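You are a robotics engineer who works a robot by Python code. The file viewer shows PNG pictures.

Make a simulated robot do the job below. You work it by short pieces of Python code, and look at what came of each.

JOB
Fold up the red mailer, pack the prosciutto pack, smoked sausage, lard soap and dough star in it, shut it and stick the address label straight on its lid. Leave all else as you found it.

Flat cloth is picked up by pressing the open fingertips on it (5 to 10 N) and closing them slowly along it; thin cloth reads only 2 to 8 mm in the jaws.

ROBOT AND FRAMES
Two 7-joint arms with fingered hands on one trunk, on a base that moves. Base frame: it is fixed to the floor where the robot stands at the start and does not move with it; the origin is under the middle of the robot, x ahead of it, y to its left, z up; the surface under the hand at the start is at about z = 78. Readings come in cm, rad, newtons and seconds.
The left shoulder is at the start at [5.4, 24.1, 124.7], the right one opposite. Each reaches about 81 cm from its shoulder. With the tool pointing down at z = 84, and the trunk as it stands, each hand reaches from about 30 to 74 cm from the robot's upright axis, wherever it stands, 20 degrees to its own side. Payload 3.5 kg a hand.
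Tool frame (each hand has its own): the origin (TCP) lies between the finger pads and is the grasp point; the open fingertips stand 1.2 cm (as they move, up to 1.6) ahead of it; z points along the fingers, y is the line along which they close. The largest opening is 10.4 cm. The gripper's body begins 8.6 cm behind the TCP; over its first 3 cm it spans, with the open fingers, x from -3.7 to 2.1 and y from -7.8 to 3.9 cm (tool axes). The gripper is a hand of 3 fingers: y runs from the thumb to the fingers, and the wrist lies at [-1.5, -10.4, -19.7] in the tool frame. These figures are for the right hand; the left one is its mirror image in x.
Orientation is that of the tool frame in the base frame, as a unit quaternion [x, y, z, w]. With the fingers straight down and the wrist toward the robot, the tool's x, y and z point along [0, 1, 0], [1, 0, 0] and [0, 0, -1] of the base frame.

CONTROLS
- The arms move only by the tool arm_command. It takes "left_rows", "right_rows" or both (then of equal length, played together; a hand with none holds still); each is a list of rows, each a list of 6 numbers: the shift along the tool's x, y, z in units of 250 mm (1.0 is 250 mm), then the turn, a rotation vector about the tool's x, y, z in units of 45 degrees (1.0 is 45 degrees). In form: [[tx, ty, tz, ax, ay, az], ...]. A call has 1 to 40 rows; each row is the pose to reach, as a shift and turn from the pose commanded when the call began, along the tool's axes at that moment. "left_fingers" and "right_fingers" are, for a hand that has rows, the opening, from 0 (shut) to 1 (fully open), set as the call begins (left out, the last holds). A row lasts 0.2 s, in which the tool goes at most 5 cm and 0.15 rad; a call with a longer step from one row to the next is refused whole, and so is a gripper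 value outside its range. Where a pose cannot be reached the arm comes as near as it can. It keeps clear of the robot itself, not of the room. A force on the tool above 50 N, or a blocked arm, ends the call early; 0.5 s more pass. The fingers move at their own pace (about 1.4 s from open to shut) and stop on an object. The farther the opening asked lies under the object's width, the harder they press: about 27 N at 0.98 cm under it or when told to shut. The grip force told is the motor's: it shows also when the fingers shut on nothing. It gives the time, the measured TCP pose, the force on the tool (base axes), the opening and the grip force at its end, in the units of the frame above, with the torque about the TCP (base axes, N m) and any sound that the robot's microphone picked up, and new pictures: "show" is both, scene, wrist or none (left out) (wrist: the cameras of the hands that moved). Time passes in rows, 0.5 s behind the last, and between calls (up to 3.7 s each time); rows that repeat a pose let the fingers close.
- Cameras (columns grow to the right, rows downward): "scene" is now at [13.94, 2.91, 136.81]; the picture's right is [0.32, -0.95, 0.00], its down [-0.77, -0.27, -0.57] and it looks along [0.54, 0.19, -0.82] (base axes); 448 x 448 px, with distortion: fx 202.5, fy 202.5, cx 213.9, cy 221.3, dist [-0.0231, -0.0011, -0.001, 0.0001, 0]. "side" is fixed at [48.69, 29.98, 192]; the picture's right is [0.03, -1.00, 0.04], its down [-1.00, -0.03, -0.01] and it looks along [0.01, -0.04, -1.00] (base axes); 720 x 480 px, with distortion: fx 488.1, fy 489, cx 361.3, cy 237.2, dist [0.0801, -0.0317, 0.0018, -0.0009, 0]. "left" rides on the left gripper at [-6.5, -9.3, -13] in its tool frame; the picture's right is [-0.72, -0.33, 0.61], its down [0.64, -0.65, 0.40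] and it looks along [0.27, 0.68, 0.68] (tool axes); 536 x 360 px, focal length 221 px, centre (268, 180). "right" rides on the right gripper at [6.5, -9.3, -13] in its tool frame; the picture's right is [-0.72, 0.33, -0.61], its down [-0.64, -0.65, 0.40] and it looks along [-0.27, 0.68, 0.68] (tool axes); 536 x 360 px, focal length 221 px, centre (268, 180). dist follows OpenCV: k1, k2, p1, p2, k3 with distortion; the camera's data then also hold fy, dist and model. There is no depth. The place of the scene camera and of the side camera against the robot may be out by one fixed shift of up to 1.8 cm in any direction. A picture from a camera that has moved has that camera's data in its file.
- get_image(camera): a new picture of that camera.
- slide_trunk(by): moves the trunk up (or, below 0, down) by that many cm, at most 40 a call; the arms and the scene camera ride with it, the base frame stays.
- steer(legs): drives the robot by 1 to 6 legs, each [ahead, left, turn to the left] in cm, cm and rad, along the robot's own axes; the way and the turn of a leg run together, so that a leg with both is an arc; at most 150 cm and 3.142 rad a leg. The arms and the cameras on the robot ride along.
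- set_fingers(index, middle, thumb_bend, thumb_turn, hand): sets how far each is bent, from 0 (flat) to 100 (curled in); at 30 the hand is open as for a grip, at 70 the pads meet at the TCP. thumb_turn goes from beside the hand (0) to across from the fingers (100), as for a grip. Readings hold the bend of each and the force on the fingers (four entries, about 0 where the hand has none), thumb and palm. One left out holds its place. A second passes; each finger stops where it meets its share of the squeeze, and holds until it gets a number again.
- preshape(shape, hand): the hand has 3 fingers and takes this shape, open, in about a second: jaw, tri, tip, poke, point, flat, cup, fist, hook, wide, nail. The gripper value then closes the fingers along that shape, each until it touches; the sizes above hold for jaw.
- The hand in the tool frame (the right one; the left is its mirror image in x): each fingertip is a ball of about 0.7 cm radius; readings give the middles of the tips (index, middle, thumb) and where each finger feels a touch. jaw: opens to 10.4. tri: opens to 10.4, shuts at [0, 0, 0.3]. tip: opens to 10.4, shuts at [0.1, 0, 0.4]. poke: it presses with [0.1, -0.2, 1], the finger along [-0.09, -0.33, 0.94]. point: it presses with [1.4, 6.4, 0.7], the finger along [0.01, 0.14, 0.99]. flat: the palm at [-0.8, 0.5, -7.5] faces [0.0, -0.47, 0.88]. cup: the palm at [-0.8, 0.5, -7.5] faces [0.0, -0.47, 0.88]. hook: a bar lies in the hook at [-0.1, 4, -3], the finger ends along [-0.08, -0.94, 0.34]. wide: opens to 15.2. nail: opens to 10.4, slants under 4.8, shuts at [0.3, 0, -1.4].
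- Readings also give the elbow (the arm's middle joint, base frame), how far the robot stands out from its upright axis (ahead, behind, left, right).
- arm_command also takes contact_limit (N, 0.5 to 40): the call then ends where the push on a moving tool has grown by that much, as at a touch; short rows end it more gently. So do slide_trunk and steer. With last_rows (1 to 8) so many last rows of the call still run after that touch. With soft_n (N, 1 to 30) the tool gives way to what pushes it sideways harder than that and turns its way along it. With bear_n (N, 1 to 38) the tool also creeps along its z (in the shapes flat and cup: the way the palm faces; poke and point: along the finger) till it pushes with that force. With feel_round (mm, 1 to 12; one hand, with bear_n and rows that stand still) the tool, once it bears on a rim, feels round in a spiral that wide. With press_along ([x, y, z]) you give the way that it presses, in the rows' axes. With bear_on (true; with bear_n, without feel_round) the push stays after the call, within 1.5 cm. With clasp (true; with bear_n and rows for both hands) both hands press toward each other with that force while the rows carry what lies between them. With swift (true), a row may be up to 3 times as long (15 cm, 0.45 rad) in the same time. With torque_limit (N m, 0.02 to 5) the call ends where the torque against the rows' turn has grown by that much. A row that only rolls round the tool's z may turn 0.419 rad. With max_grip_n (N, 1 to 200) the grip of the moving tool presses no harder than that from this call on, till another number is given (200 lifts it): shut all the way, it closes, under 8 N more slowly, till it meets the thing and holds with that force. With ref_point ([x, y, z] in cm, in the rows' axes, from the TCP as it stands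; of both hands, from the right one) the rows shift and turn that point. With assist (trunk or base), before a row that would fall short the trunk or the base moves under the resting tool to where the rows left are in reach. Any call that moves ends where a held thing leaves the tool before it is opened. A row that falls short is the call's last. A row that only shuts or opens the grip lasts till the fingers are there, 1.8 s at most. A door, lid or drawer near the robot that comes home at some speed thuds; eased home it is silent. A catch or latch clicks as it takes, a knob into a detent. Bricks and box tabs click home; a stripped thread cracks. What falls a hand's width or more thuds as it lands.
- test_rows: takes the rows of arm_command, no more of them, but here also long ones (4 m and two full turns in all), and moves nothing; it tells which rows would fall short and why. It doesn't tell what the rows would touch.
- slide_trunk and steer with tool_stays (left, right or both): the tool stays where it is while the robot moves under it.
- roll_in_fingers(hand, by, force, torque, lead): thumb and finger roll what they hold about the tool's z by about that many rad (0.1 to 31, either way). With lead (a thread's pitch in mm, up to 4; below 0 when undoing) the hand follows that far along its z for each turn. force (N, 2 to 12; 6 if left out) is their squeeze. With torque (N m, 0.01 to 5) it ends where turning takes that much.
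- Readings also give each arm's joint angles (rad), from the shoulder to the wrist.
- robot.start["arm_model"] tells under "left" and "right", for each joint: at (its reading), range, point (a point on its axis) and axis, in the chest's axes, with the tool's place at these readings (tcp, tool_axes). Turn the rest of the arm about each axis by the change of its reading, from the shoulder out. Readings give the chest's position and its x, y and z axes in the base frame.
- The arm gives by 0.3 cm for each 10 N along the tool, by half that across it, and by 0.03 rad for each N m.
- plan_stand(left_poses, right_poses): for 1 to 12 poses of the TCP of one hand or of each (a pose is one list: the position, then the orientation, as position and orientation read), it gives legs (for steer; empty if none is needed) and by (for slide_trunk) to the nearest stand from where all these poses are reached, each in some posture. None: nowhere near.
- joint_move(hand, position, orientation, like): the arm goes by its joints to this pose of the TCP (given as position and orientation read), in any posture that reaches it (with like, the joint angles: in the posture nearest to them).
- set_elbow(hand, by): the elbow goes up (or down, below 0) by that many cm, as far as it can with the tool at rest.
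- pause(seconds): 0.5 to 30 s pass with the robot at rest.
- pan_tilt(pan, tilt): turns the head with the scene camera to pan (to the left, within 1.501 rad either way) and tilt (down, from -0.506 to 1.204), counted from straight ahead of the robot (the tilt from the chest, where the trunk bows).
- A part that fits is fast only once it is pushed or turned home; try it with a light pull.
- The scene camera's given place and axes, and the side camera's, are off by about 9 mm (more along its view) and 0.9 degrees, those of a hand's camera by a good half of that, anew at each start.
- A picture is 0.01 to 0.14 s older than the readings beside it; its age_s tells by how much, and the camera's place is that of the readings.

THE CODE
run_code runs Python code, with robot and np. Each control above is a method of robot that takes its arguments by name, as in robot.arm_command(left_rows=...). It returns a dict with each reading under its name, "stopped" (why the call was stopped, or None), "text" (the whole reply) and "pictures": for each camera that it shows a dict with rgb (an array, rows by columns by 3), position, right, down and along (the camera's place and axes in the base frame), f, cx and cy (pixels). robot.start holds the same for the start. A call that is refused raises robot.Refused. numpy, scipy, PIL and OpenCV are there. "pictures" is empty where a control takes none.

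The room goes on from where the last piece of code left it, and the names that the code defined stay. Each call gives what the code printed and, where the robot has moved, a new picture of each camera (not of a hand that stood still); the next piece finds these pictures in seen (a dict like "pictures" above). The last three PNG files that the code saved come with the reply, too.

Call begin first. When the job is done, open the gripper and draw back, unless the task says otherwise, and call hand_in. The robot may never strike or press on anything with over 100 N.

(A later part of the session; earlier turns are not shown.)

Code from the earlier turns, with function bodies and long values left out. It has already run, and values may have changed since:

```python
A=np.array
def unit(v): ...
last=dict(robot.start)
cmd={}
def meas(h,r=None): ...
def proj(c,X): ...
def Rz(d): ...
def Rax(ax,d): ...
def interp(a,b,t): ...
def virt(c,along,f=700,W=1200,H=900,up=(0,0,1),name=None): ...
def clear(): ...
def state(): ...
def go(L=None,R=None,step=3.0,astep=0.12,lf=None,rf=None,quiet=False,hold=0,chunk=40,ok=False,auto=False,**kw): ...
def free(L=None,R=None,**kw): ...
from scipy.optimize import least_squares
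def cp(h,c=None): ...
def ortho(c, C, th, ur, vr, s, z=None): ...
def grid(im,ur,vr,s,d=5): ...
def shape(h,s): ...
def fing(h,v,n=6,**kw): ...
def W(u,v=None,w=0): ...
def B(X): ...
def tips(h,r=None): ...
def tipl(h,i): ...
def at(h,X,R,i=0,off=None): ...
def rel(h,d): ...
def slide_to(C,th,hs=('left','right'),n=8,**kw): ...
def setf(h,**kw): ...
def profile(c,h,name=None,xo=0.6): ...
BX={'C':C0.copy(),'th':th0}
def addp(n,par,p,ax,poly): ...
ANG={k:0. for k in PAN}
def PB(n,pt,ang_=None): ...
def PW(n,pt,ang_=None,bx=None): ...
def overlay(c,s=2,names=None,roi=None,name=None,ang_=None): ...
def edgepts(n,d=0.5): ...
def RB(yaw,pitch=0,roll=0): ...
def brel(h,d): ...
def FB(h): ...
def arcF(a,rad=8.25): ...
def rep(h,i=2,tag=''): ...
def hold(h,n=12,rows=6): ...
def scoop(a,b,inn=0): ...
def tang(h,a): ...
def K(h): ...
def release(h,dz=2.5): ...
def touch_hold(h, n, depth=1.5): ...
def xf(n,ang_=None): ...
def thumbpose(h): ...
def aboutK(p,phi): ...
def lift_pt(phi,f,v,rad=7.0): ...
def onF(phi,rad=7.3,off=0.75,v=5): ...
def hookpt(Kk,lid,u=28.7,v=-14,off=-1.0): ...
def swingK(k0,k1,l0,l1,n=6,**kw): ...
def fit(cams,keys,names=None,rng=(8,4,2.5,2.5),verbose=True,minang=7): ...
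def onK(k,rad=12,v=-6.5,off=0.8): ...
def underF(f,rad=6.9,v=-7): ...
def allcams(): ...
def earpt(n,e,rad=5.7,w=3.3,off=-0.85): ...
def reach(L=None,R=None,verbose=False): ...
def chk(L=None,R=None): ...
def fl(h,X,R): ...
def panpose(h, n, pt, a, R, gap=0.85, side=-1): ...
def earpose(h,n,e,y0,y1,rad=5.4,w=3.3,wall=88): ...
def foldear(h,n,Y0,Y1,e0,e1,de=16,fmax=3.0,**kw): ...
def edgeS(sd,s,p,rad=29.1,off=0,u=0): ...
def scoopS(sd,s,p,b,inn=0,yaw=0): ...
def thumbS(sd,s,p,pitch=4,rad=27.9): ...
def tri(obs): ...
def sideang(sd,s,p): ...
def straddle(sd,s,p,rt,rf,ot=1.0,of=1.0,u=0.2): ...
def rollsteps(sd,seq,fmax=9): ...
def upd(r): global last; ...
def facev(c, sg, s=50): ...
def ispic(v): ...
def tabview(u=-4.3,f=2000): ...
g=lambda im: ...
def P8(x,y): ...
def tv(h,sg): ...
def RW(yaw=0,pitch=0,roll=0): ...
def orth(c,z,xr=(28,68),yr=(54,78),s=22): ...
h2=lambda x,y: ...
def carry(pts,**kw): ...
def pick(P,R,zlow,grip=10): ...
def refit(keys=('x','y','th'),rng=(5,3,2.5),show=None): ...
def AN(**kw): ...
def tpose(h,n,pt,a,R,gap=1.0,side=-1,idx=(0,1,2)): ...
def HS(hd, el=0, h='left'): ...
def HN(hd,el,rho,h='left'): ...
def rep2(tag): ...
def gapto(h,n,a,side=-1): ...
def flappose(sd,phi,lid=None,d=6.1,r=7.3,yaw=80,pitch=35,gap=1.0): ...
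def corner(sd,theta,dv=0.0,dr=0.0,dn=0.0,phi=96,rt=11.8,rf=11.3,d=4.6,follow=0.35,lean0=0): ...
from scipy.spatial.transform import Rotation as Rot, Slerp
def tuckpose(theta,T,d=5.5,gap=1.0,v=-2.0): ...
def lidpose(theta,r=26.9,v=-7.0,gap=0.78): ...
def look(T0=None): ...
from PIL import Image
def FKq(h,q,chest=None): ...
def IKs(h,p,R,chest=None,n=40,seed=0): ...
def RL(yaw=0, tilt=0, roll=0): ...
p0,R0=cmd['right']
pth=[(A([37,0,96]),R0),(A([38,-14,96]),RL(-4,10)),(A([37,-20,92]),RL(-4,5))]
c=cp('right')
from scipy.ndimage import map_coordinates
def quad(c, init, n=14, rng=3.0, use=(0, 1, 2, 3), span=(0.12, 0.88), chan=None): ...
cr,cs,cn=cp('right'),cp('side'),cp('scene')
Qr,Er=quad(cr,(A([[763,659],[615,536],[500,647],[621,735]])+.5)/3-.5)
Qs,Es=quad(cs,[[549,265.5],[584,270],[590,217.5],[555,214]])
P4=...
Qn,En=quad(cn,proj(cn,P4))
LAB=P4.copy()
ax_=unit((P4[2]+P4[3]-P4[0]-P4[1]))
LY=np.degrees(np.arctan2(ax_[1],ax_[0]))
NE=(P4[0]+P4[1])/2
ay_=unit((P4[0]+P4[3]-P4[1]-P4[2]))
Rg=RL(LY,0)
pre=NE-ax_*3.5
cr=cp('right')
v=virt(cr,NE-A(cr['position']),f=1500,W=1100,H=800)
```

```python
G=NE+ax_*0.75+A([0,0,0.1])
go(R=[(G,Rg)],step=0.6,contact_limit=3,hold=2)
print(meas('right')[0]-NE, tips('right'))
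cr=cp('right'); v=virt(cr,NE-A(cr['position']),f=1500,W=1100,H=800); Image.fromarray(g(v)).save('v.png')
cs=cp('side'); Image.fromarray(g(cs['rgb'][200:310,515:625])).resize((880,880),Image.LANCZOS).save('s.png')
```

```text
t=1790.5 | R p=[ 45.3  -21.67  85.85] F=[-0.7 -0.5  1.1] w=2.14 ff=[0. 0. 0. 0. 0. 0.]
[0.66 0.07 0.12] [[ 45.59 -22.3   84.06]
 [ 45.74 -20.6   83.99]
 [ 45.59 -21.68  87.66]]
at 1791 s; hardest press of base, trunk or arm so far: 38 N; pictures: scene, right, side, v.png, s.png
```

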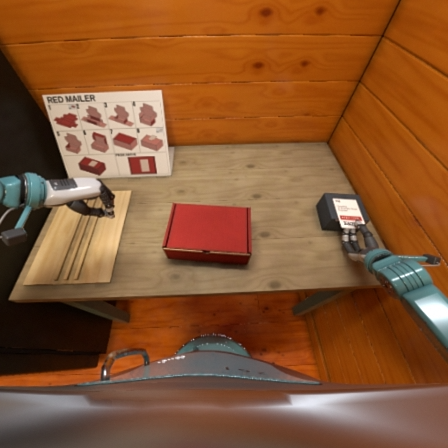

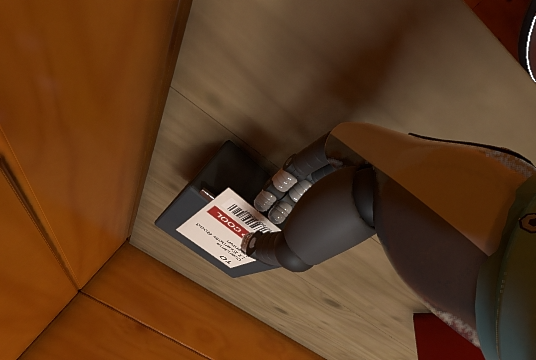

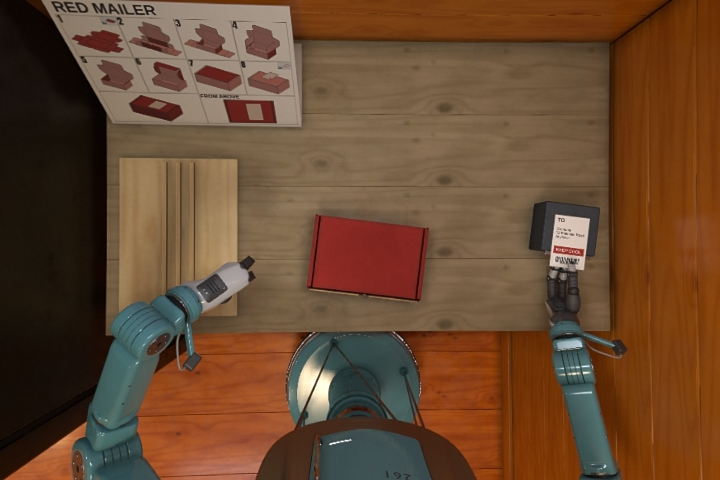

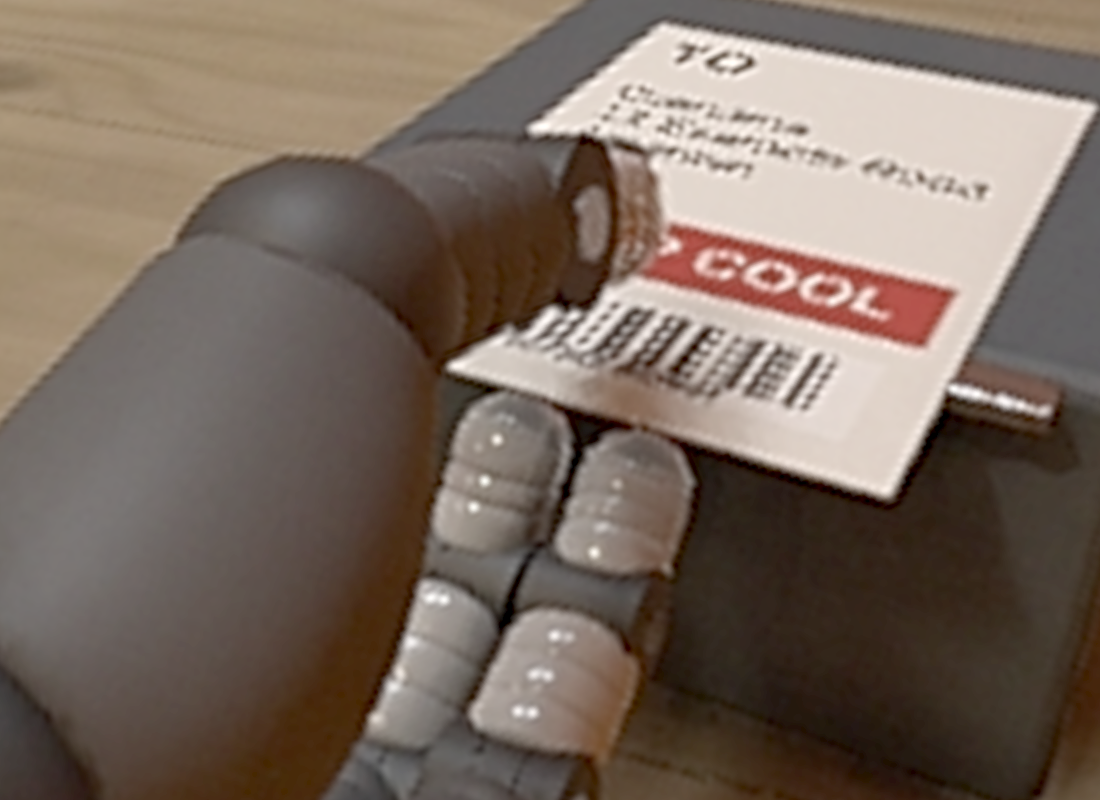

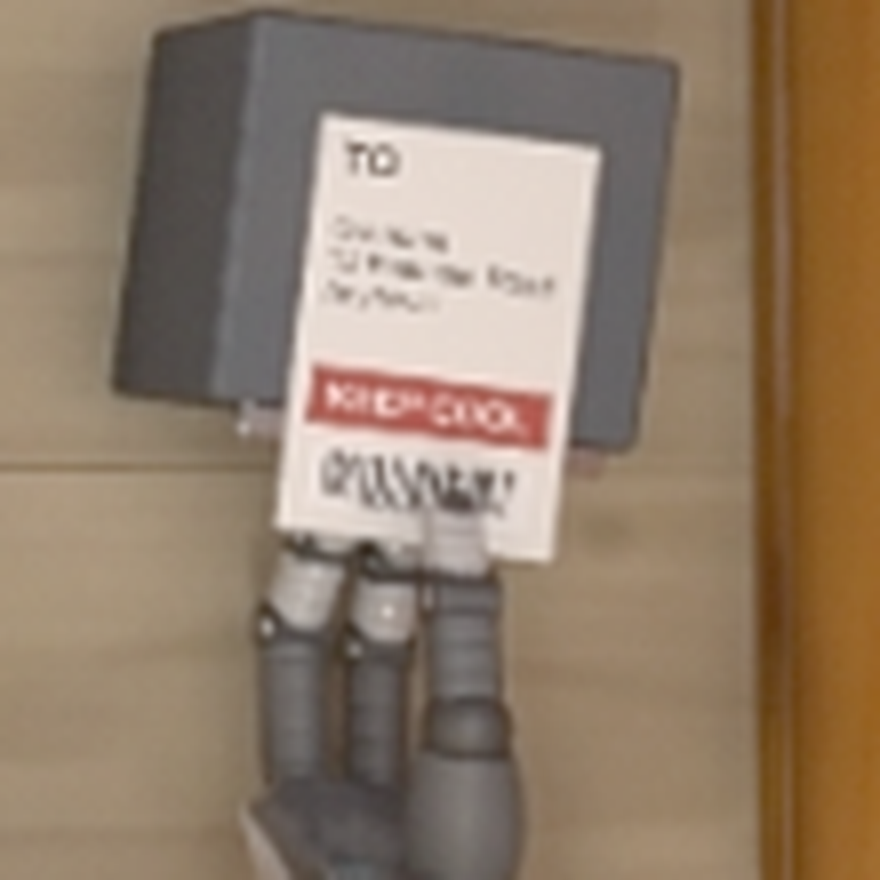

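```python
print('reproj', proj(cr,LAB).round(1))
Q,E=quad(cr,proj(cr,LAB),span=(0.1,0.45)); print(Q.round(1))
G=NE+ax_*0.95+A([0,0,0.0])
go(R=[(G,Rg)],step=0.6,contact_limit=3,hold=2)
print(meas('right')[0]-NE)
fing('right',0.0,8,max_grip_n=14)
print(tips('right'))
cr=cp('right'); v=virt(cr,NE-A(cr['position']),f=1500,W=1100,H=800); Image.fromarray(g(v)).save('v.png')
cs=cp('side'); Image.fromarray(g(cs['rgb'][200:310,515:625])).resize((880,880),Image.LANCZOS).save('s.png')
```

```text
reproj [[302.1 247.1]
 [230.2 188.1]
 [176.4 229.8]
 [231.4 268. ]]
[[301.3 245.3]
 [226.5 188.5]
 [175.5 229.4]
 [230.3 267.6]]
t=1791.3 | R p=[ 45.54 -21.68  85.59] F=[ 0.3 -0.5  0.4] w=2.14 ff=[0.  0.1 0.1 0.1 0.  0. ]
[ 0.9   0.06 -0.14]
right 0.0 bend [71.0, 71.0, 70.0, 100.0] tips [[0.46, 0.48, 0.37], [-1.07, 0.44, 0.36], [-0.05, -0.53, 0.32]] w 0.01 g 13.8 F [0.9, 0.3, 0.2] ff [7.5, 4.8, 0.0, 0.0, 12.6, 0.0]
[[ 45.84 -22.17  85.11]
 [ 45.98 -20.65  85.15]
 [ 45.84 -21.66  86.12]]
at 1795 s; hardest press of base, trunk or arm so far: 38 N; pictures: scene, right, side, v.png, s.png
```

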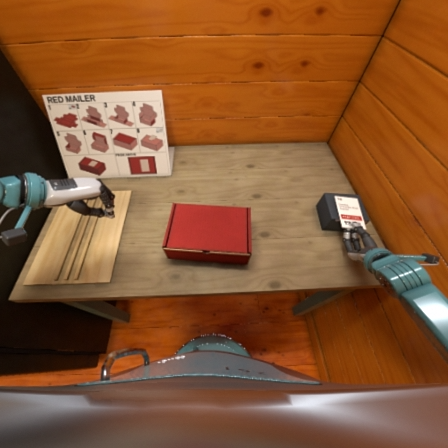

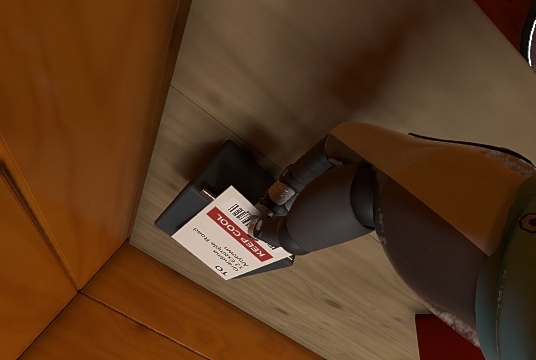

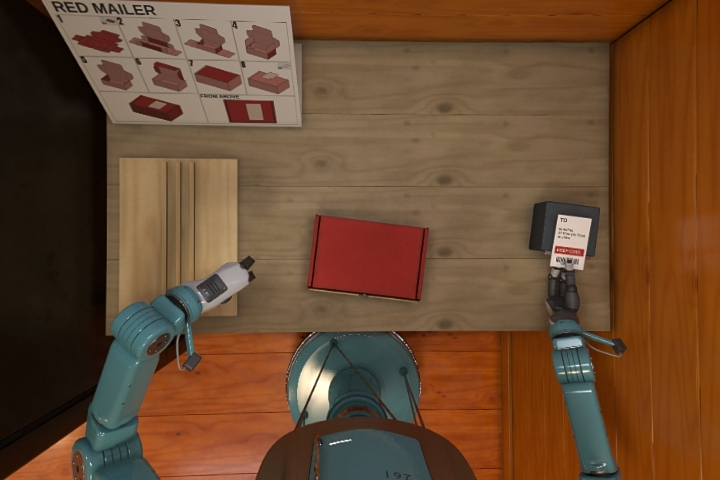

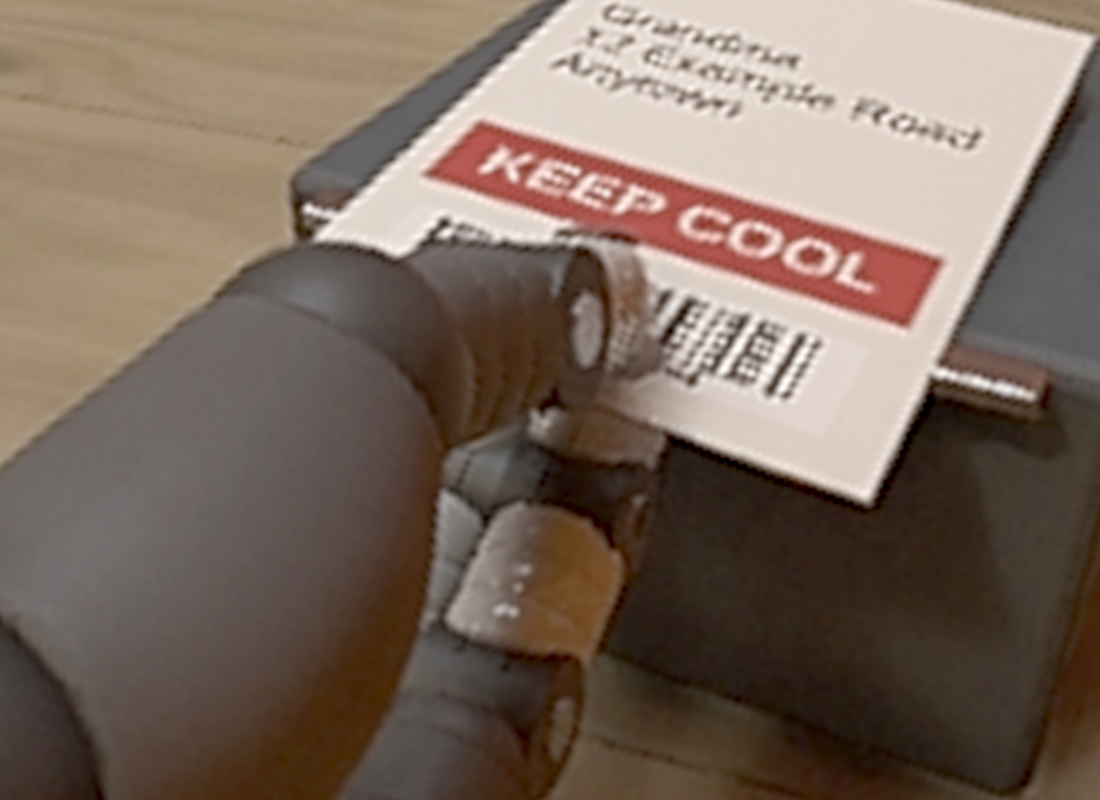

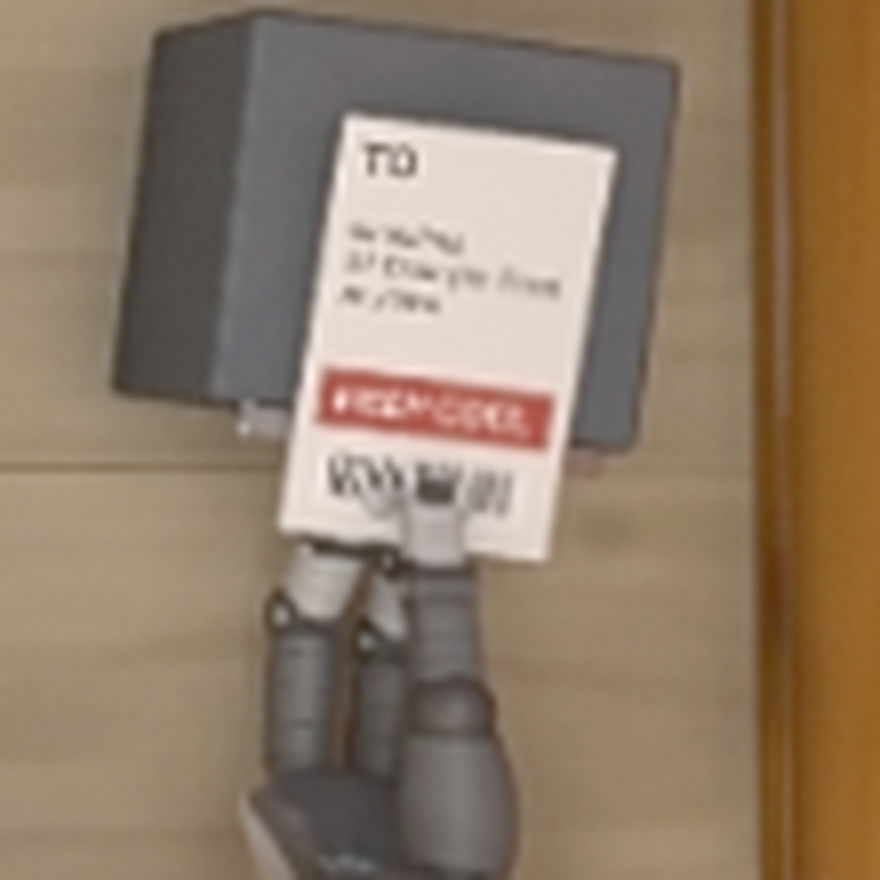

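```python
go(R=[(G+A([0,0,1.0]),Rg),(G-ax_*1.5+A([0,0,4.0]),Rg)],step=0.6,contact_limit=4,hold=1)
print(last['right_finger forces'],last['right_fingertips'])
cr=cp('right'); cs=cp('side'); cn=cp('scene')
Image.fromarray(g(cr['rgb'][150:330,130:370])).resize((1200,900),Image.LANCZOS).save('v.png')
Image.fromarray(g(cs['rgb'][200:310,525:635])).resize((880,880),Image.LANCZOS).save('s.png')
```

```text
t=1796.7 | R p=[ 44.1  -21.74  89.51] F=[-0.3  0.   0.4] w=0.01 ff=[ 7.6  4.7  0.   0.1 12.4  0.1]
[7.6, 4.7, 0.0, 0.1, 12.4, 0.1] [[0.46, 0.48, 0.37], [-1.07, 0.44, 0.36], [-0.05, -0.53, 0.32]]
at 1797 s; hardest press of base, trunk or arm so far: 38 N; pictures: scene, right, side, v.png, s.png
```

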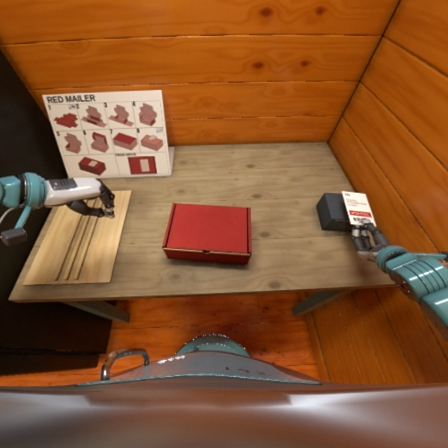

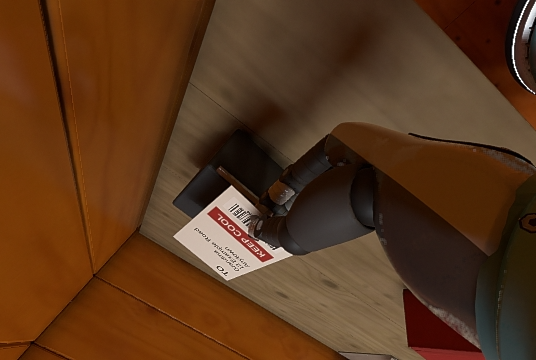

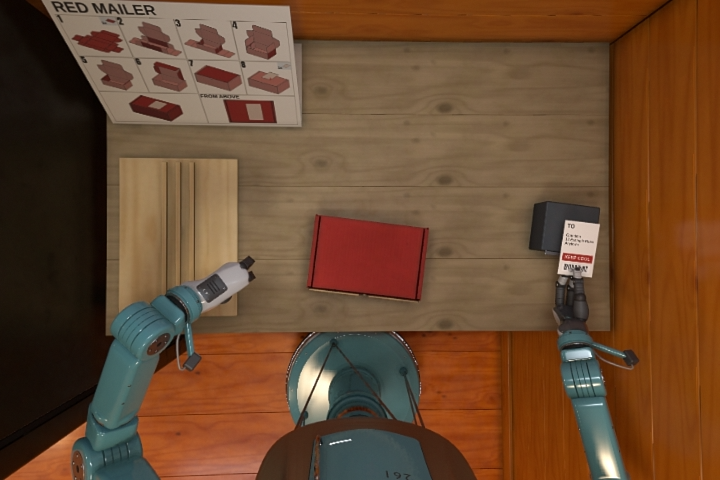

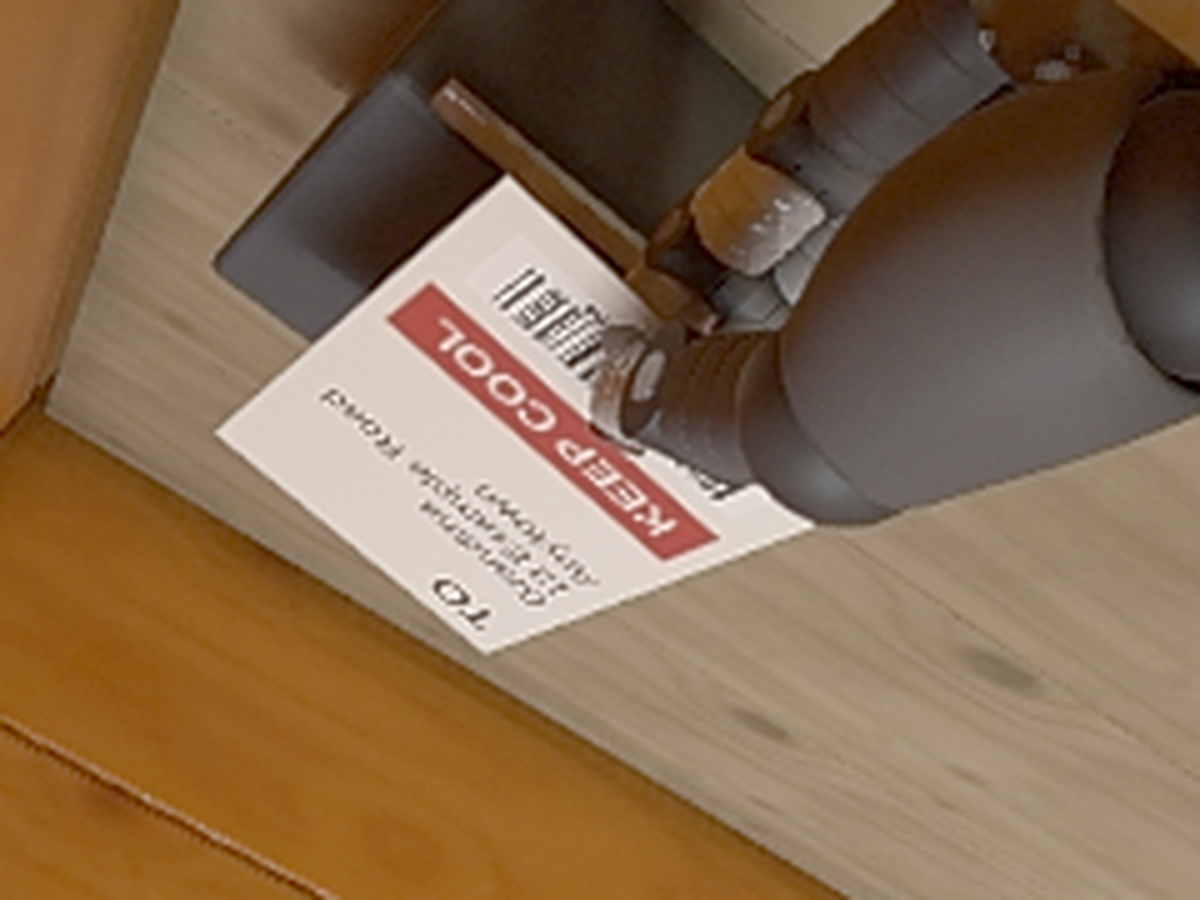

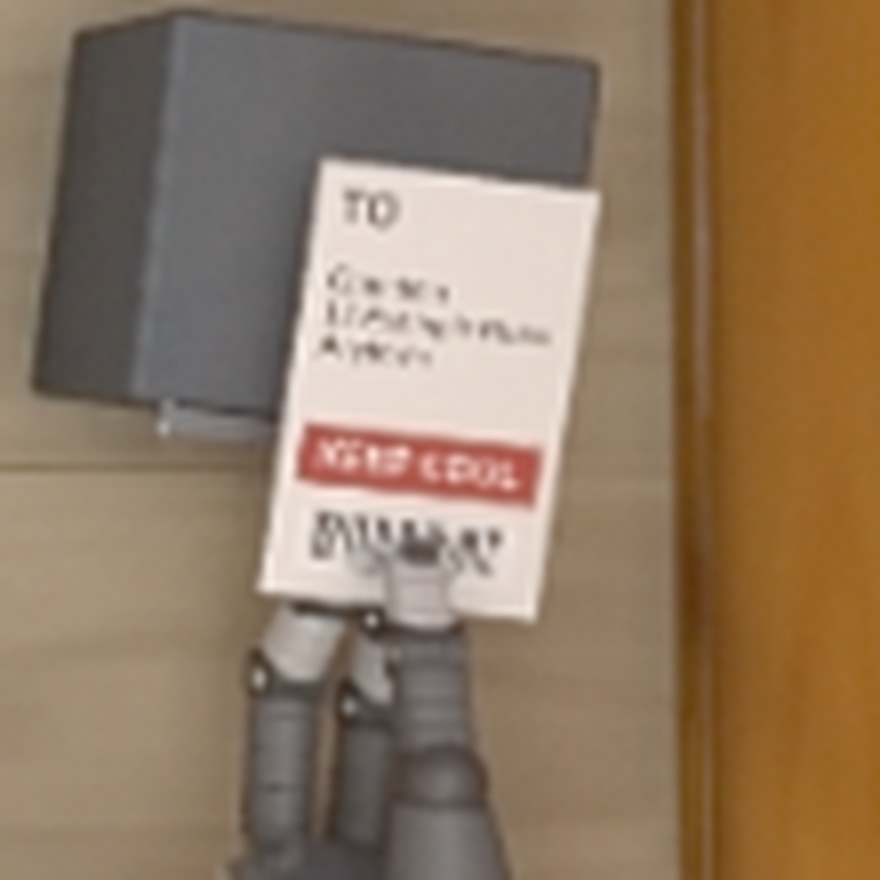

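```python
LW,LL=7.6,11.4
LC=A([[-LL/2,LW/2,0],[-LL/2,-LW/2,0],[LL/2,-LW/2,0],[LL/2,LW/2,0]])  # near-left, near-right, far-right, far-left
def edgesamp(c,P,rng=3,n=24,spans=None):
    im=c['rgb'].astype(float); L_=(im.min(axis=2)/255)**2.2; cen=P.mean(0); out=[]
    for i in range(4):
        a,b=P[i],P[(i+1)%4]; t=unit(b-a); nrm=A([t[1],-t[0]])
        if nrm@((a+b)/2-cen)<0: nrm=-nrm
        for s in np.linspace(0.06,0.94,n):
            if spans and i in spans and not any(lo<=s<=hi for lo,hi in spans[i]): continue
            o=a+(b-a)*s; d=np.arange(-rng,rng+.01,0.1); xy=o+d[:,None]*nrm
            v=map_coordinates(L_,[xy[:,1],xy[:,0]],order=3,mode='nearest'); gr=-np.gradient(v); k=np.argmax(gr)
            if gr[k]<0.004 or k<3 or k>len(d)-4: continue
            w=np.clip(gr-0.4*gr[k],0,None)*(abs(d-d[k])<1.5); out.append((i,o+nrm*(w@d/w.sum())))
    return out
def labfit(cams,c0,R0,rngs=(3,2,2),spans=None,free=(0,1,2,3,4,5),verbose=True):
    c0=A(c0).astype(float); 
    for rg in rngs:
        P=c0+LC@R0.T
        S=[(c,edgesamp(c,proj(c,P),rg,spans=(spans or {}).get(c['name']))) for c in cams]
        def res_(x):
            xx=np.zeros(6); xx[list(free)]=x
            P=c0+xx[:3]+LC@(Rot.from_rotvec(xx[3:]).as_matrix()@R0).T; r=[]
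            for c,s in S:
                uv=proj(c,P)
                for i,pt in s:
                    t=unit(uv[(i+1)%4]-uv[i]); r.append((pt-uv[i])@A([t[1],-t[0]]))
            return A(r)
        s_=least_squares(res_,np.zeros(len(free)),loss='soft_l1',f_scale=0.4); xx=np.zeros(6); xx[list(free)]=s_.x
        c0=c0+xx[:3]; R0=Rot.from_rotvec(xx[3:]).as_matrix()@R0
    if verbose: print('label',c0.round(2),'yaw,pitch(down),roll',Rot.from_matrix(R0).as_euler('ZYX',degrees=True).round(2),'med res',np.median(abs(s_.fun)).round(2),len(s_.fun))
    return c0,R0
# initial guess by triangulating three corners
ur=(A([[508,172],[215,433],[487,653]])+.5)/5-.5+A([130,150]); us=(A([[535,621],[600,190],[322,158]])+.5)/8-.5+A([525,200])
def tri1(l):
    t=tri(l); return t[0] if isinstance(t,tuple) else t
T3=A([tri1([(cr,ur[i]),(cs,us[i])]) for i in range(3)]); print(T3)
ex=unit(T3[1]-T3[0]); ey=unit(T3[2]-T3[1]); ez=unit(np.cross(ex,ey)); R0=np.c_[ex,np.cross(ez,ex),ez]; c0=(T3[0]+T3[2])/2
SP={'right':{0:[(0.7,1)],3:[(0,0.85)]},'side':{0:[(0,0.12),(0.78,1)]},'scene':{0:[]}}
p,R=meas('right')
for cams in ([cr],[cr,cs],[cr,cs,cn]):
    c1,R1=labfit(cams,c0,R0,spans=SP); print('  in tool',(R.T@(c1-p)).round(2), Rot.from_matrix((R@RL(0).T).T@R1).as_euler('ZYX',degrees=True).round(2))
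print(ANG,BX)
```

```text
[[ 42.86 -25.42  89.41]
 [ 54.36 -26.34  90.4 ]
 [ 54.94 -18.71  91.06]]
label [ 48.88 -22.    90.22] yaw,pitch(down),roll [-4.73 -5.02  5.46] med res 0.04 76
  in tool [-0.18 -0.72  4.78] [ 0.55 -5.25  5.36]
label [ 48.88 -22.04  90.25] yaw,pitch(down),roll [-4.94 -4.81  5.49] med res 0.31 155
  in tool [-0.14 -0.76  4.78] [ 0.34 -5.04  5.38]
label [ 48.86 -22.07  90.3 ] yaw,pitch(down),roll [-5.07 -4.46  5.21] med res 0.36 227
  in tool [-0.11 -0.81  4.77] [ 0.21 -4.7   5.1 ]
{'base': 0, 'F': 87, 'K': 90, 'lid': 88, 'T': 92, 'eFL': 96, 'eKL': 96, 'DL': 90, 'SL': 90, 'PL': 90, 'IL': 90, 'eFR': 99, 'eKR': 96, 'DR': 90, 'SR': 90, 'PR': 90, 'IR': 90} {'C': array([45.92, 22.11, 78.33]), 'th': np.float64(-5.721664243580094)}
at 1797 s; hardest press of base, trunk or arm so far: 38 N; pictures: none, as the robot has not moved
```

```python
c1,R1=labfit([cr,cs],c0,R0,spans=SP); p,R=meas('right')
LT=(R.T@(c1-p),R.T@R1)
ANG.update(lid=92,T=90,F=87)
def boxfit(cams=None):
    cams=cams or [cp('side'),cp('scene')]
    fit(cams,['x','y','th'],names=['base','K','SL','SR','F'],rng=(4,3,2.5))
boxfit()
def labtool(u,v,w,tilt,dyaw=0,roll=0):
    # far edge's middle at box (u,v,w)
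    Rl=Rz(BX['th']+dyaw)@Rax([0,1,0],tilt)@Rax([1,0,0],roll)
    c=W(u,v,w)-Rl@A([LL/2,0,0]); Rt=Rl@LT[1].T
    return (c-Rt@LT[0],Rt)
tp=labtool(5.7,-2.07,12.5,13); tf=labtool(5.7,-2.07,8.35,13)
print(B(tp[0]),B(tf[0]))
pth=[(A([43,-19,94]),Rg),(A([42,0,95]),interp((G,Rg),tp,0.5)[1]),tp]
print(reach(R=pth+[tf],verbose=True))
for q in IKs('right',*tf,n=16): print(np.round(q,2),FKq('right',q)[2][3].round(1))
```

```text
label [ 48.88 -22.04  90.25] yaw,pitch(down),roll [-4.94 -4.81  5.49] med res 0.31 155
fit x=45.96(0.1) y=22.13(0.1) th=-6.22(0.5) n 302 med 0.6
[-4.63 -2.22 14.56] [-4.63 -2.22 10.41]
every row is in reach
True
[ 0.88  0.13 -1.55  1.8   0.19 -1.81 -1.55] [ 25.6  -3.1 104.2]
[ 0.99  0.13 -1.66  1.8  -2.84  1.78  1.72] [ 27.7  -3.  106.5]
[-0.02 -0.35 -0.67  1.8   2.36  1.46  0.56] [ 3.3  9.9 97.7]
[ 1.2   0.09 -1.87  1.8   0.5  -1.69 -1.22] [ 30.8  -1.9 111.2]
[ 0.77  0.12 -1.44  1.8   0.07 -1.82 -1.67] [ 23.3  -2.9 102.1]
[ 0.3  -0.06 -0.98  1.8  -0.44 -1.72 -2.21] [11.8  2.1 96.5]
[-0.   -0.33 -0.68  1.8  -0.76 -1.47 -2.56] [ 3.7  9.4 97.5]
[ 0.76  0.12 -1.43  1.8   0.06 -1.82 -1.68] [ 23.1  -2.9 101.9]
[ 0.18 -0.15 -0.86  1.8  -0.57 -1.65 -2.35] [ 8.6  4.5 96.3]
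[ 0.35 -0.03 -1.02  1.8   2.75  1.74  0.99] [13.1  1.3 96.8]
at 1797 s; hardest press of base, trunk or arm so far: 38 N; pictures: scene, side
```

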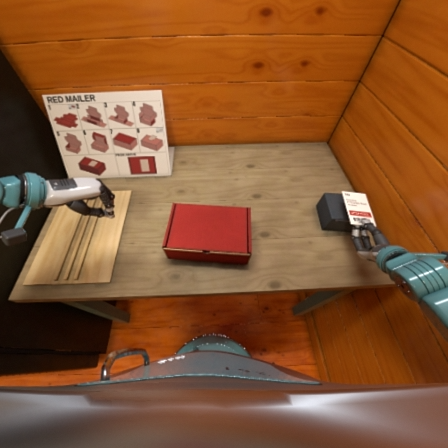

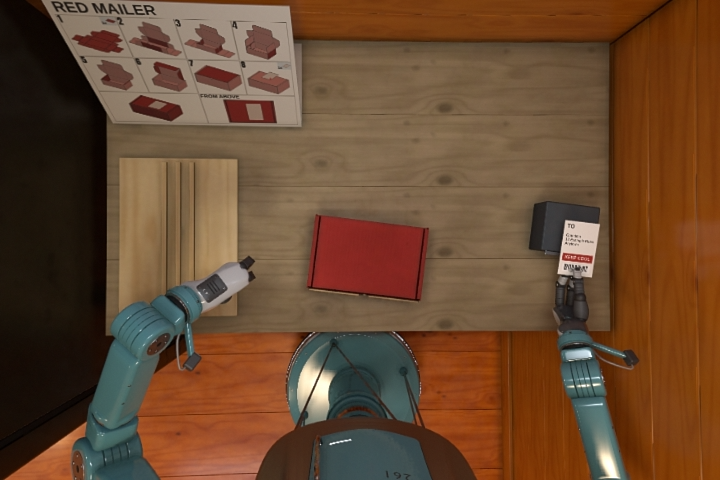

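```python
def rededge(c,a,b,nrm_out,z,rng=0.9,n=40):
    # a,b box-frame (u,v); find the red->not red transition on plane z
    im=(c['rgb'].astype(float)/255)**2.2; pts=[]
    for s in np.linspace(0,1,n):
        o=A(a)+(A(b)-A(a))*s; d=np.arange(-rng,rng,0.02); X=A([W(*(o+k*A(nrm_out)),z) for k in d]); uv=proj(c,X)
        v=map_coordinates(im[...,1],[uv[:,1],uv[:,0]],order=3); gr=np.gradient(v); k=np.argmax(gr); w=np.clip(gr-0.4*gr[k],0,None)*(abs(d-d[k])<0.35)
        pts.append(o+A(nrm_out)*(w@d/w.sum()))
    return A(pts)
def rfit(x,y):
    k=np.ones(len(x),bool)
    for _ in range(4):
        co=np.polyfit(x[k],y[k],1); e=abs(y-np.polyval(co,x)); k=e<max(0.02,2.5*np.median(e))
    return co,np.median(e)
def boxedges(c,sides=('back','left','right')):
    out={}
    if 'back' in sides:
        p_=rededge(c,(8,-10.5),(8,10.5),(1,0),8.35); co,e=rfit(p_[:,1],p_[:,0]); out['back']=(co[1],-np.degrees(np.arctan(co[0])),e)
    if 'left' in sides:
        p_=rededge(c,(-6.5,12.45),(6.5,12.45),(0,1),8.3); co,e=rfit(p_[:,0],p_[:,1]); out['left']=(co[1],np.degrees(np.arctan(co[0])),e)
    if 'right' in sides:
        p_=rededge(c,(-6.5,-12.45),(6.5,-12.45),(0,-1),8.3); co,e=rfit(p_[:,0],p_[:,1]); out['right']=(co[1],np.degrees(np.arctan(co[0])),e)
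    print(c['name'],{k:(round(v[0],2),'th %.2f'%(BX['th']+v[1]),round(v[2],3)) for k,v in out.items()}); return out
for k in range(2): boxedges(cp('side'))
boxedges(cp('scene')); boxedges(cp('left'),('back',))
go(R=pth,step=1.5,astep=0.04,chunk=8)
state(); print(last['right_finger forces'])
```

```text
side {'back': (np.float64(7.71), 'th -5.31', np.float64(0.02)), 'left': (np.float64(12.68), 'th -5.21', np.float64(0.022)), 'right': (np.float64(-12.42), 'th -5.23', np.float64(0.018))}
side {'back': (np.float64(7.71), 'th -5.31', np.float64(0.017)), 'left': (np.float64(12.69), 'th -5.14', np.float64(0.028)), 'right': (np.float64(-12.43), 'th -5.34', np.float64(0.015))}
scene {'back': (np.float64(7.58), 'th -5.13', np.float64(0.027)), 'left': (np.float64(12.66), 'th -5.46', np.float64(0.024)), 'right': (np.float64(-12.48), 'th -4.96', np.float64(0.02))}
left {'back': (np.float64(7.41), 'th -5.23', np.float64(0.032))}
t=1805.4 | R p=[41.24 20.35 92.73] F=[ 0.3 -0.4 -0.7] w=0.01 ff=[ 7.3  4.7  0.1  0.  12.   0. ]
left [42.12 46.03 97.89] z [ 0.11 -0.14 -0.98] y [ 0.62 -0.76  0.17] elb [10.66, 66.92, 104.28] q [0.271, 0.763, -0.072, 2.094, 1.218, -1.299, -0.391] jaw 0.0
right [41.24 20.35 92.73] z [ 0.94 -0.11 -0.31] y [-0.32 -0.06 -0.95] elb [14.53, 1.92, 96.97] q [0.394, -0.049, -1.014, 1.906, -0.367, -1.878, -2.208] jaw 0.01
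clear [ 6.94 28.06] chest [2.27, 22.06, 125.58]
[7.3, 4.7, 0.1, 0.0, 12.0, 0.0]
at 1805 s; hardest press of base, trunk or arm so far: 38 N; pictures: scene, right, side
```

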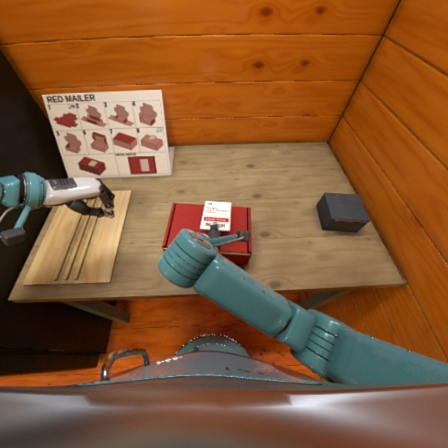

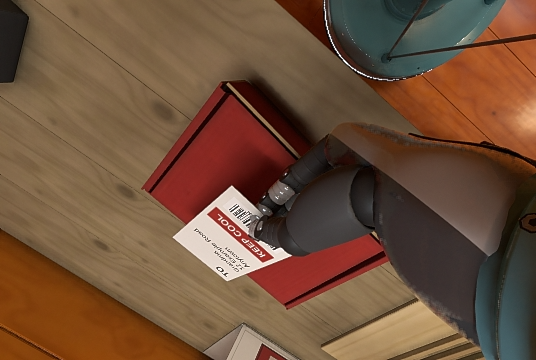

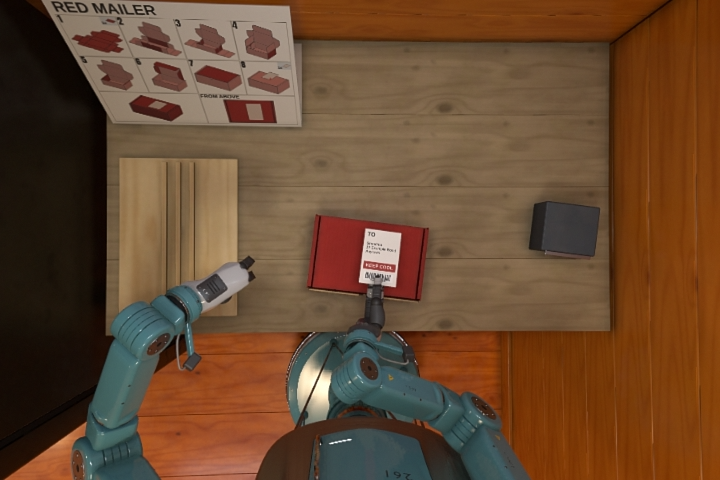

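```python
BX['C']=W(-0.22,0.12,0); BX['th']=-5.25
boxedges(cp('side'))
tp=labtool(5.7,-2.07,11.0,13)
go(R=[tp],step=0.8,astep=0.03,contact_limit=3,hold=1)
Lv=(W(4,8,13.5),RB(-85,12))
pl=[(W(2,16,16),RB(-70,10)),Lv]
chk(L=pl); free(L=pl,step=2.0)
state()
cl,cr,cs=cp('left'),cp('right'),cp('side')
v=virt(cl,W(-2,-2,10)-A(cl['position']),f=1500,W=1300,H=800); Image.fromarray(g(v)).save('v.png')
p,R=meas('right'); c0=p+R@LT[0]; R0=R@LT[1]
c1,R1=labfit([cr,cs],c0,R0,spans=SP); print(B(c1+LC@R1.T), R.T@(c1-p))
```

```text
side {'back': (np.float64(7.92), 'th -5.30', np.float64(0.021)), 'left': (np.float64(12.57), 'th -5.06', np.float64(0.028)), 'right': (np.float64(-12.55), 'th -5.22', np.float64(0.016))}
t=1806.4 | R p=[40.97 20.4  91.24] F=[-0.2 -0.1 -0.5] w=0.01 ff=[ 7.1  5.4  0.   0.  12.7  0.1]
t=1810.7 | L p=[50.44 29.75 91.68] F=[-0.1 -0.6  0. ] w=0.00 ff=[0.1 0.  0.  0.1 0.  0. ]
left [50.44 29.75 91.68] z [ 0.   -0.21 -0.98] y [-0.   -0.98  0.21] elb [25.55, 53.09, 105.22] q [0.838, 0.286, -0.546, 1.227, 1.356, -1.428, -1.157] jaw 0.0
right [40.95 20.43 91.26] z [ 0.95 -0.1  -0.31] y [-0.32 -0.07 -0.95] elb [15.16, 0.5, 97.15] q [0.419, -0.003, -1.065, 1.885, -0.312, -1.847, -2.142] jaw 0.01
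clear [20.84 27.86] chest [2.09, 22.07, 125.54]
label [45.82 20.21 90.21] yaw,pitch(down),roll [-4.18 12.19  1.74] med res 0.19 155
[[-5.36  1.65 13.2 ]
 [-5.27 -5.94 12.97]
 [ 5.87 -5.74 10.56]
 [ 5.78  1.86 10.79]] [-0.24 -0.54  4.95]
at 1811 s; hardest press of base, trunk or arm so far: 38 N; pictures: scene, right, left, side, v.png
```

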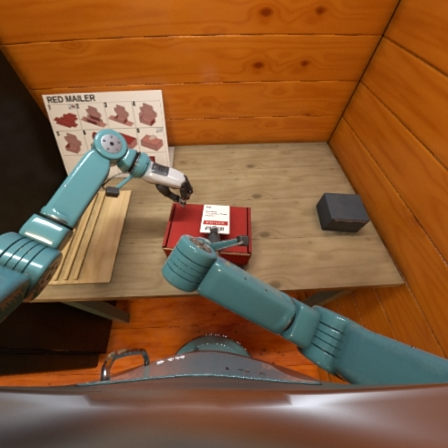

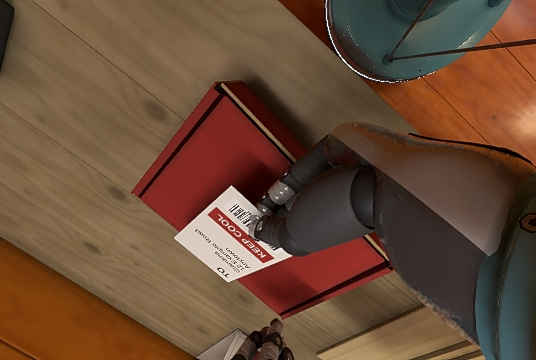

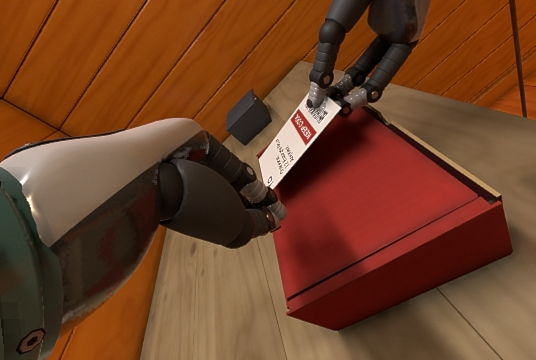

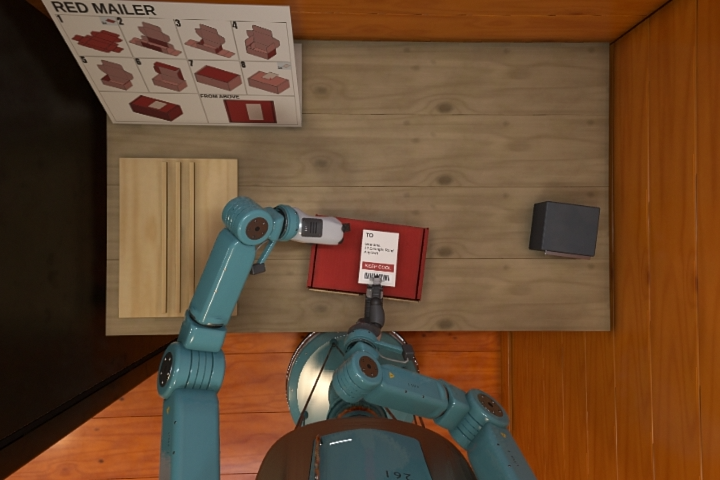

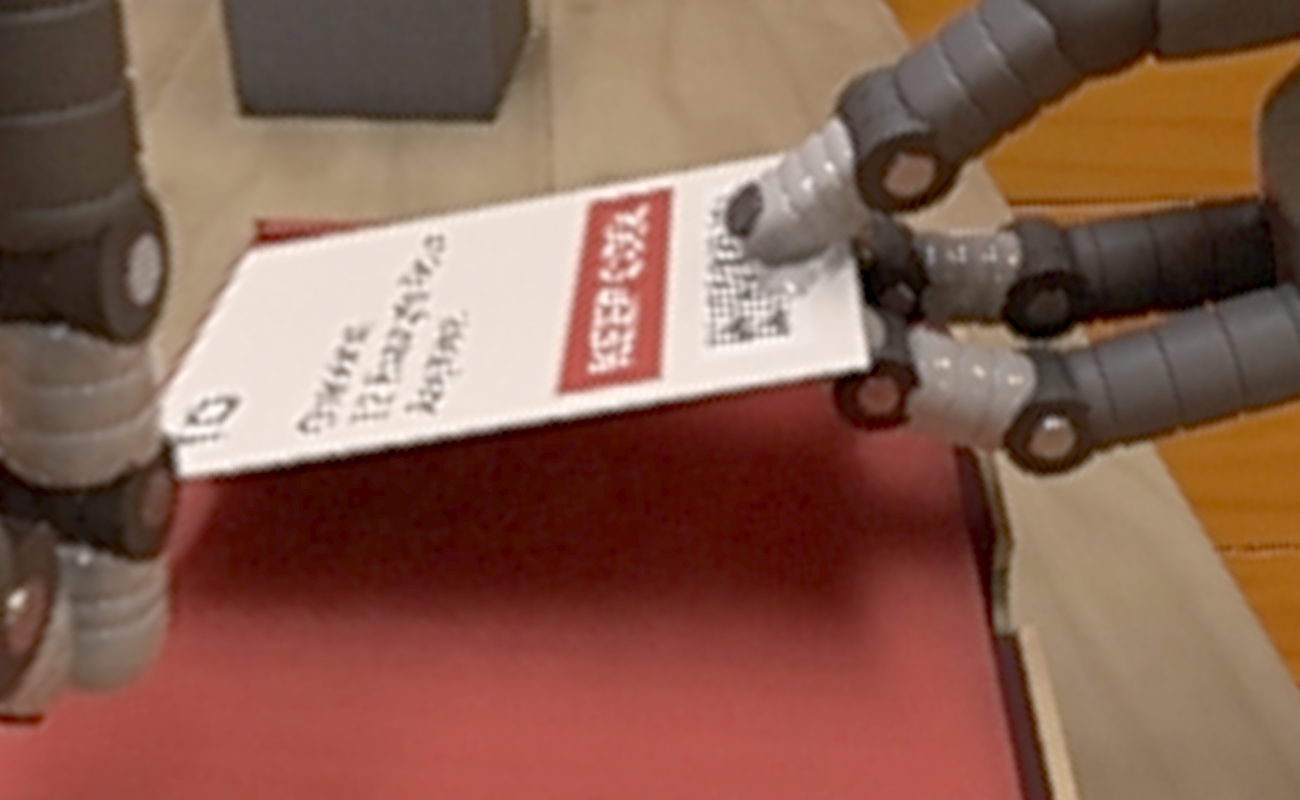

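```python
def vray(c,along,f,Wd,Hd,uv):
    al=unit(along); rt=unit(np.cross(al,[0,0,1])); dn=np.cross(al,rt)
    return A(c['position']), unit((uv[0]-Wd/2)/f*rt+(uv[1]-Hd/2)/f*dn+al)
al=W(-2,-2,10)-A(cl['position'])
p,R=meas('right'); print('tcp',B(p),'tips',B(tips('right')))
KN=[]
for uv in ((880,395),(1052,432),(1052,474)):
    o,d=vray(cl,al,1500,1300,800,uv)
    # plane: tool x = -1.9 (outer face of the middle finger)
    s=(-1.9-(o-p)@R[:,0])/(d@R[:,0]); X=o+s*d; KN.append(R.T@(X-p)); print(B(X).round(2),KN[-1].round(2))
SP['left']={0:[(0,0.3)],2:[(0,0.7)],3:[(0.08,1)]}
for cams in ([cr],[cl],[cs],[cr,cs,cl]):
    c1,R1=labfit(cams,c0,R0,spans=SP); print('   ',B(c1).round(2), (R.T@(c1-p)).round(2))
for c in (cr,cl): boxedges(c,('left','right') if c is cr else ('left',))
LT=(R.T@(c1-p),R.T@R1)
for tilt in (12,14,16,18,20):
    tp=labtool(5.7,-2.07,8.35,tilt); print(tilt,B(tp[0]).round(2),[B(tp[0]+tp[1]@A([0.5,k[1],k[2]])).round(2) for k in KN[:2]])
```

```text
tcp [-4.61 -2.27 12.93] tips [[-4.4  -2.78 12.41]
 [-4.43 -1.25 12.3 ]
 [-4.3  -2.24 13.44]]
[-5.77 -0.55 11.17] [-1.9   1.87 -0.57]
[-8.61 -0.67 10.48] [-1.9   3.41 -3.05]
[-8.75 -0.76  9.59] [-1.9   4.3  -2.91]
label [45.6  20.18 90.41] yaw,pitch(down),roll [-4.21 12.51  0.57] med res 0.04 76
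    [ 0.04 -2.09 12.08] [-0.17 -0.66  4.69]
label [45.96 20.33 90.29] yaw,pitch(down),roll [-4.29 12.3  -0.19] med res 0.05 71
    [ 0.38 -1.91 11.96] [-0.36 -0.67  5.04]
label [45.84 20.26 90.26] yaw,pitch(down),roll [-4.31 12.06  1.3 ] med res 0.1 79
    [ 0.27 -2.   11.94] [-0.28 -0.6   4.95]
label [45.86 20.22 90.23] yaw,pitch(down),roll [-4.52 12.31  0.16] med res 0.33 225
    [ 0.29 -2.03 11.9 ] [-0.25 -0.57  4.98]
right {'left': (np.float64(12.11), 'th -2.56', np.float64(0.218)), 'right': (np.float64(-12.51), 'th -5.13', np.float64(0.005))}
left {'left': (np.float64(11.8), 'th -5.31', np.float64(0.01))}
12 [-4.79 -2.25 10.54] [array([-5.9 , -2.91,  8.99]), array([-8.74, -2.99,  8.29])]
14 [-4.71 -2.25 10.91] [array([-5.87, -2.91,  9.4 ]), array([-8.73, -2.99,  8.8 ])]
16 [-4.61 -2.25 11.27] [array([-5.83, -2.91,  9.8 ]), array([-8.71, -2.99,  9.3 ])]
18 [-4.5  -2.25 11.62] [array([-5.77, -2.91, 10.2 ]), array([-8.66, -2.99,  9.8 ])]
20 [-4.38 -2.25 11.98] [array([-5.7 , -2.91, 10.6 ]), array([-8.6 , -2.99, 10.3 ])]
at 1811 s; hardest press of base, trunk or arm so far: 38 N; pictures: none, as the robot has not moved
```

```python
def labmeas(c0,R0,cams=None,spans=None):
    cams=cams or [cp('right'),cp('side'),cp('left')]
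    fs=[labfit([c],c0,R0,spans=spans or SP,verbose=False) for c in cams]
    for c,(cc,RR) in zip(cams,fs): print('  ',c['name'],B(cc).round(2),Rot.from_matrix(Rz(-BX['th'])@RR).as_euler('ZYX',degrees=True).round(2))
    cc=np.mean([f_[0] for f_ in fs],0); RR=Rot.from_matrix([f_[1] for f_ in fs]).mean().as_matrix()
    print('mean',B(cc).round(2),Rot.from_matrix(Rz(-BX['th'])@RR).as_euler('ZYX',degrees=True).round(2),'corners',B(cc+LC@RR.T).round(2).tolist())
    return cc,RR
cc,RR=labmeas(c0,R0,[cr,cs,cl])
pc,Rc=cmd['right']; LT=(Rc.T@(cc-pc),Rc.T@RR)   # relative to the commanded pose
tp=labtool(5.7,-2.07,9.15,17)
go(R=[tp],step=0.5,astep=0.03,contact_limit=2.5,hold=2)
pc,Rc=cmd['right']; cc,RR=labmeas(pc+Rc@LT[0],Rc@LT[1])
cl=cp('left'); v=virt(cl,W(-2,-2,10)-A(cl['position']),f=1500,W=1300,H=800); Image.fromarray(g(v)).save('v.png')
```

```text
right [ 0.04 -2.09 12.08] [ 1.04 12.51  0.57]
   side [ 0.27 -2.   11.94] [ 0.94 12.06  1.3 ]
   left [ 0.38 -1.91 11.96] [ 0.96 12.3  -0.19]
mean [ 0.23 -2.   11.99] [ 0.98 12.29  0.56] corners [[-5.4, 1.7, 13.24], [-5.28, -5.9, 13.17], [5.86, -5.7, 10.75], [5.74, 1.89, 10.82]]
t=1811.8 | R p=[41.06 20.43 90.66] F=[ 0.1 -0.3 -0.1] w=0.01 ff=[ 7.3  4.8  0.   0.1 12.2  0. ]
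   right [ 0.14 -2.06 11.14] [ 0.46 17.09  0.24]
   side [ 0.13 -1.99 10.69] [ 0.46 16.   -0.92]
   left [ 0.28 -1.84 10.93] [ 0.08 17.17 -0.56]
mean [ 0.18 -1.96 10.92] [ 0.33 16.76 -0.41] corners [[-5.3, 1.8, 12.54], [-5.24, -5.8, 12.59], [5.67, -5.73, 9.3], [5.61, 1.87, 9.25]]
at 1812 s; hardest press of base, trunk or arm so far: 38 N; pictures: scene, right, side, v.png
```

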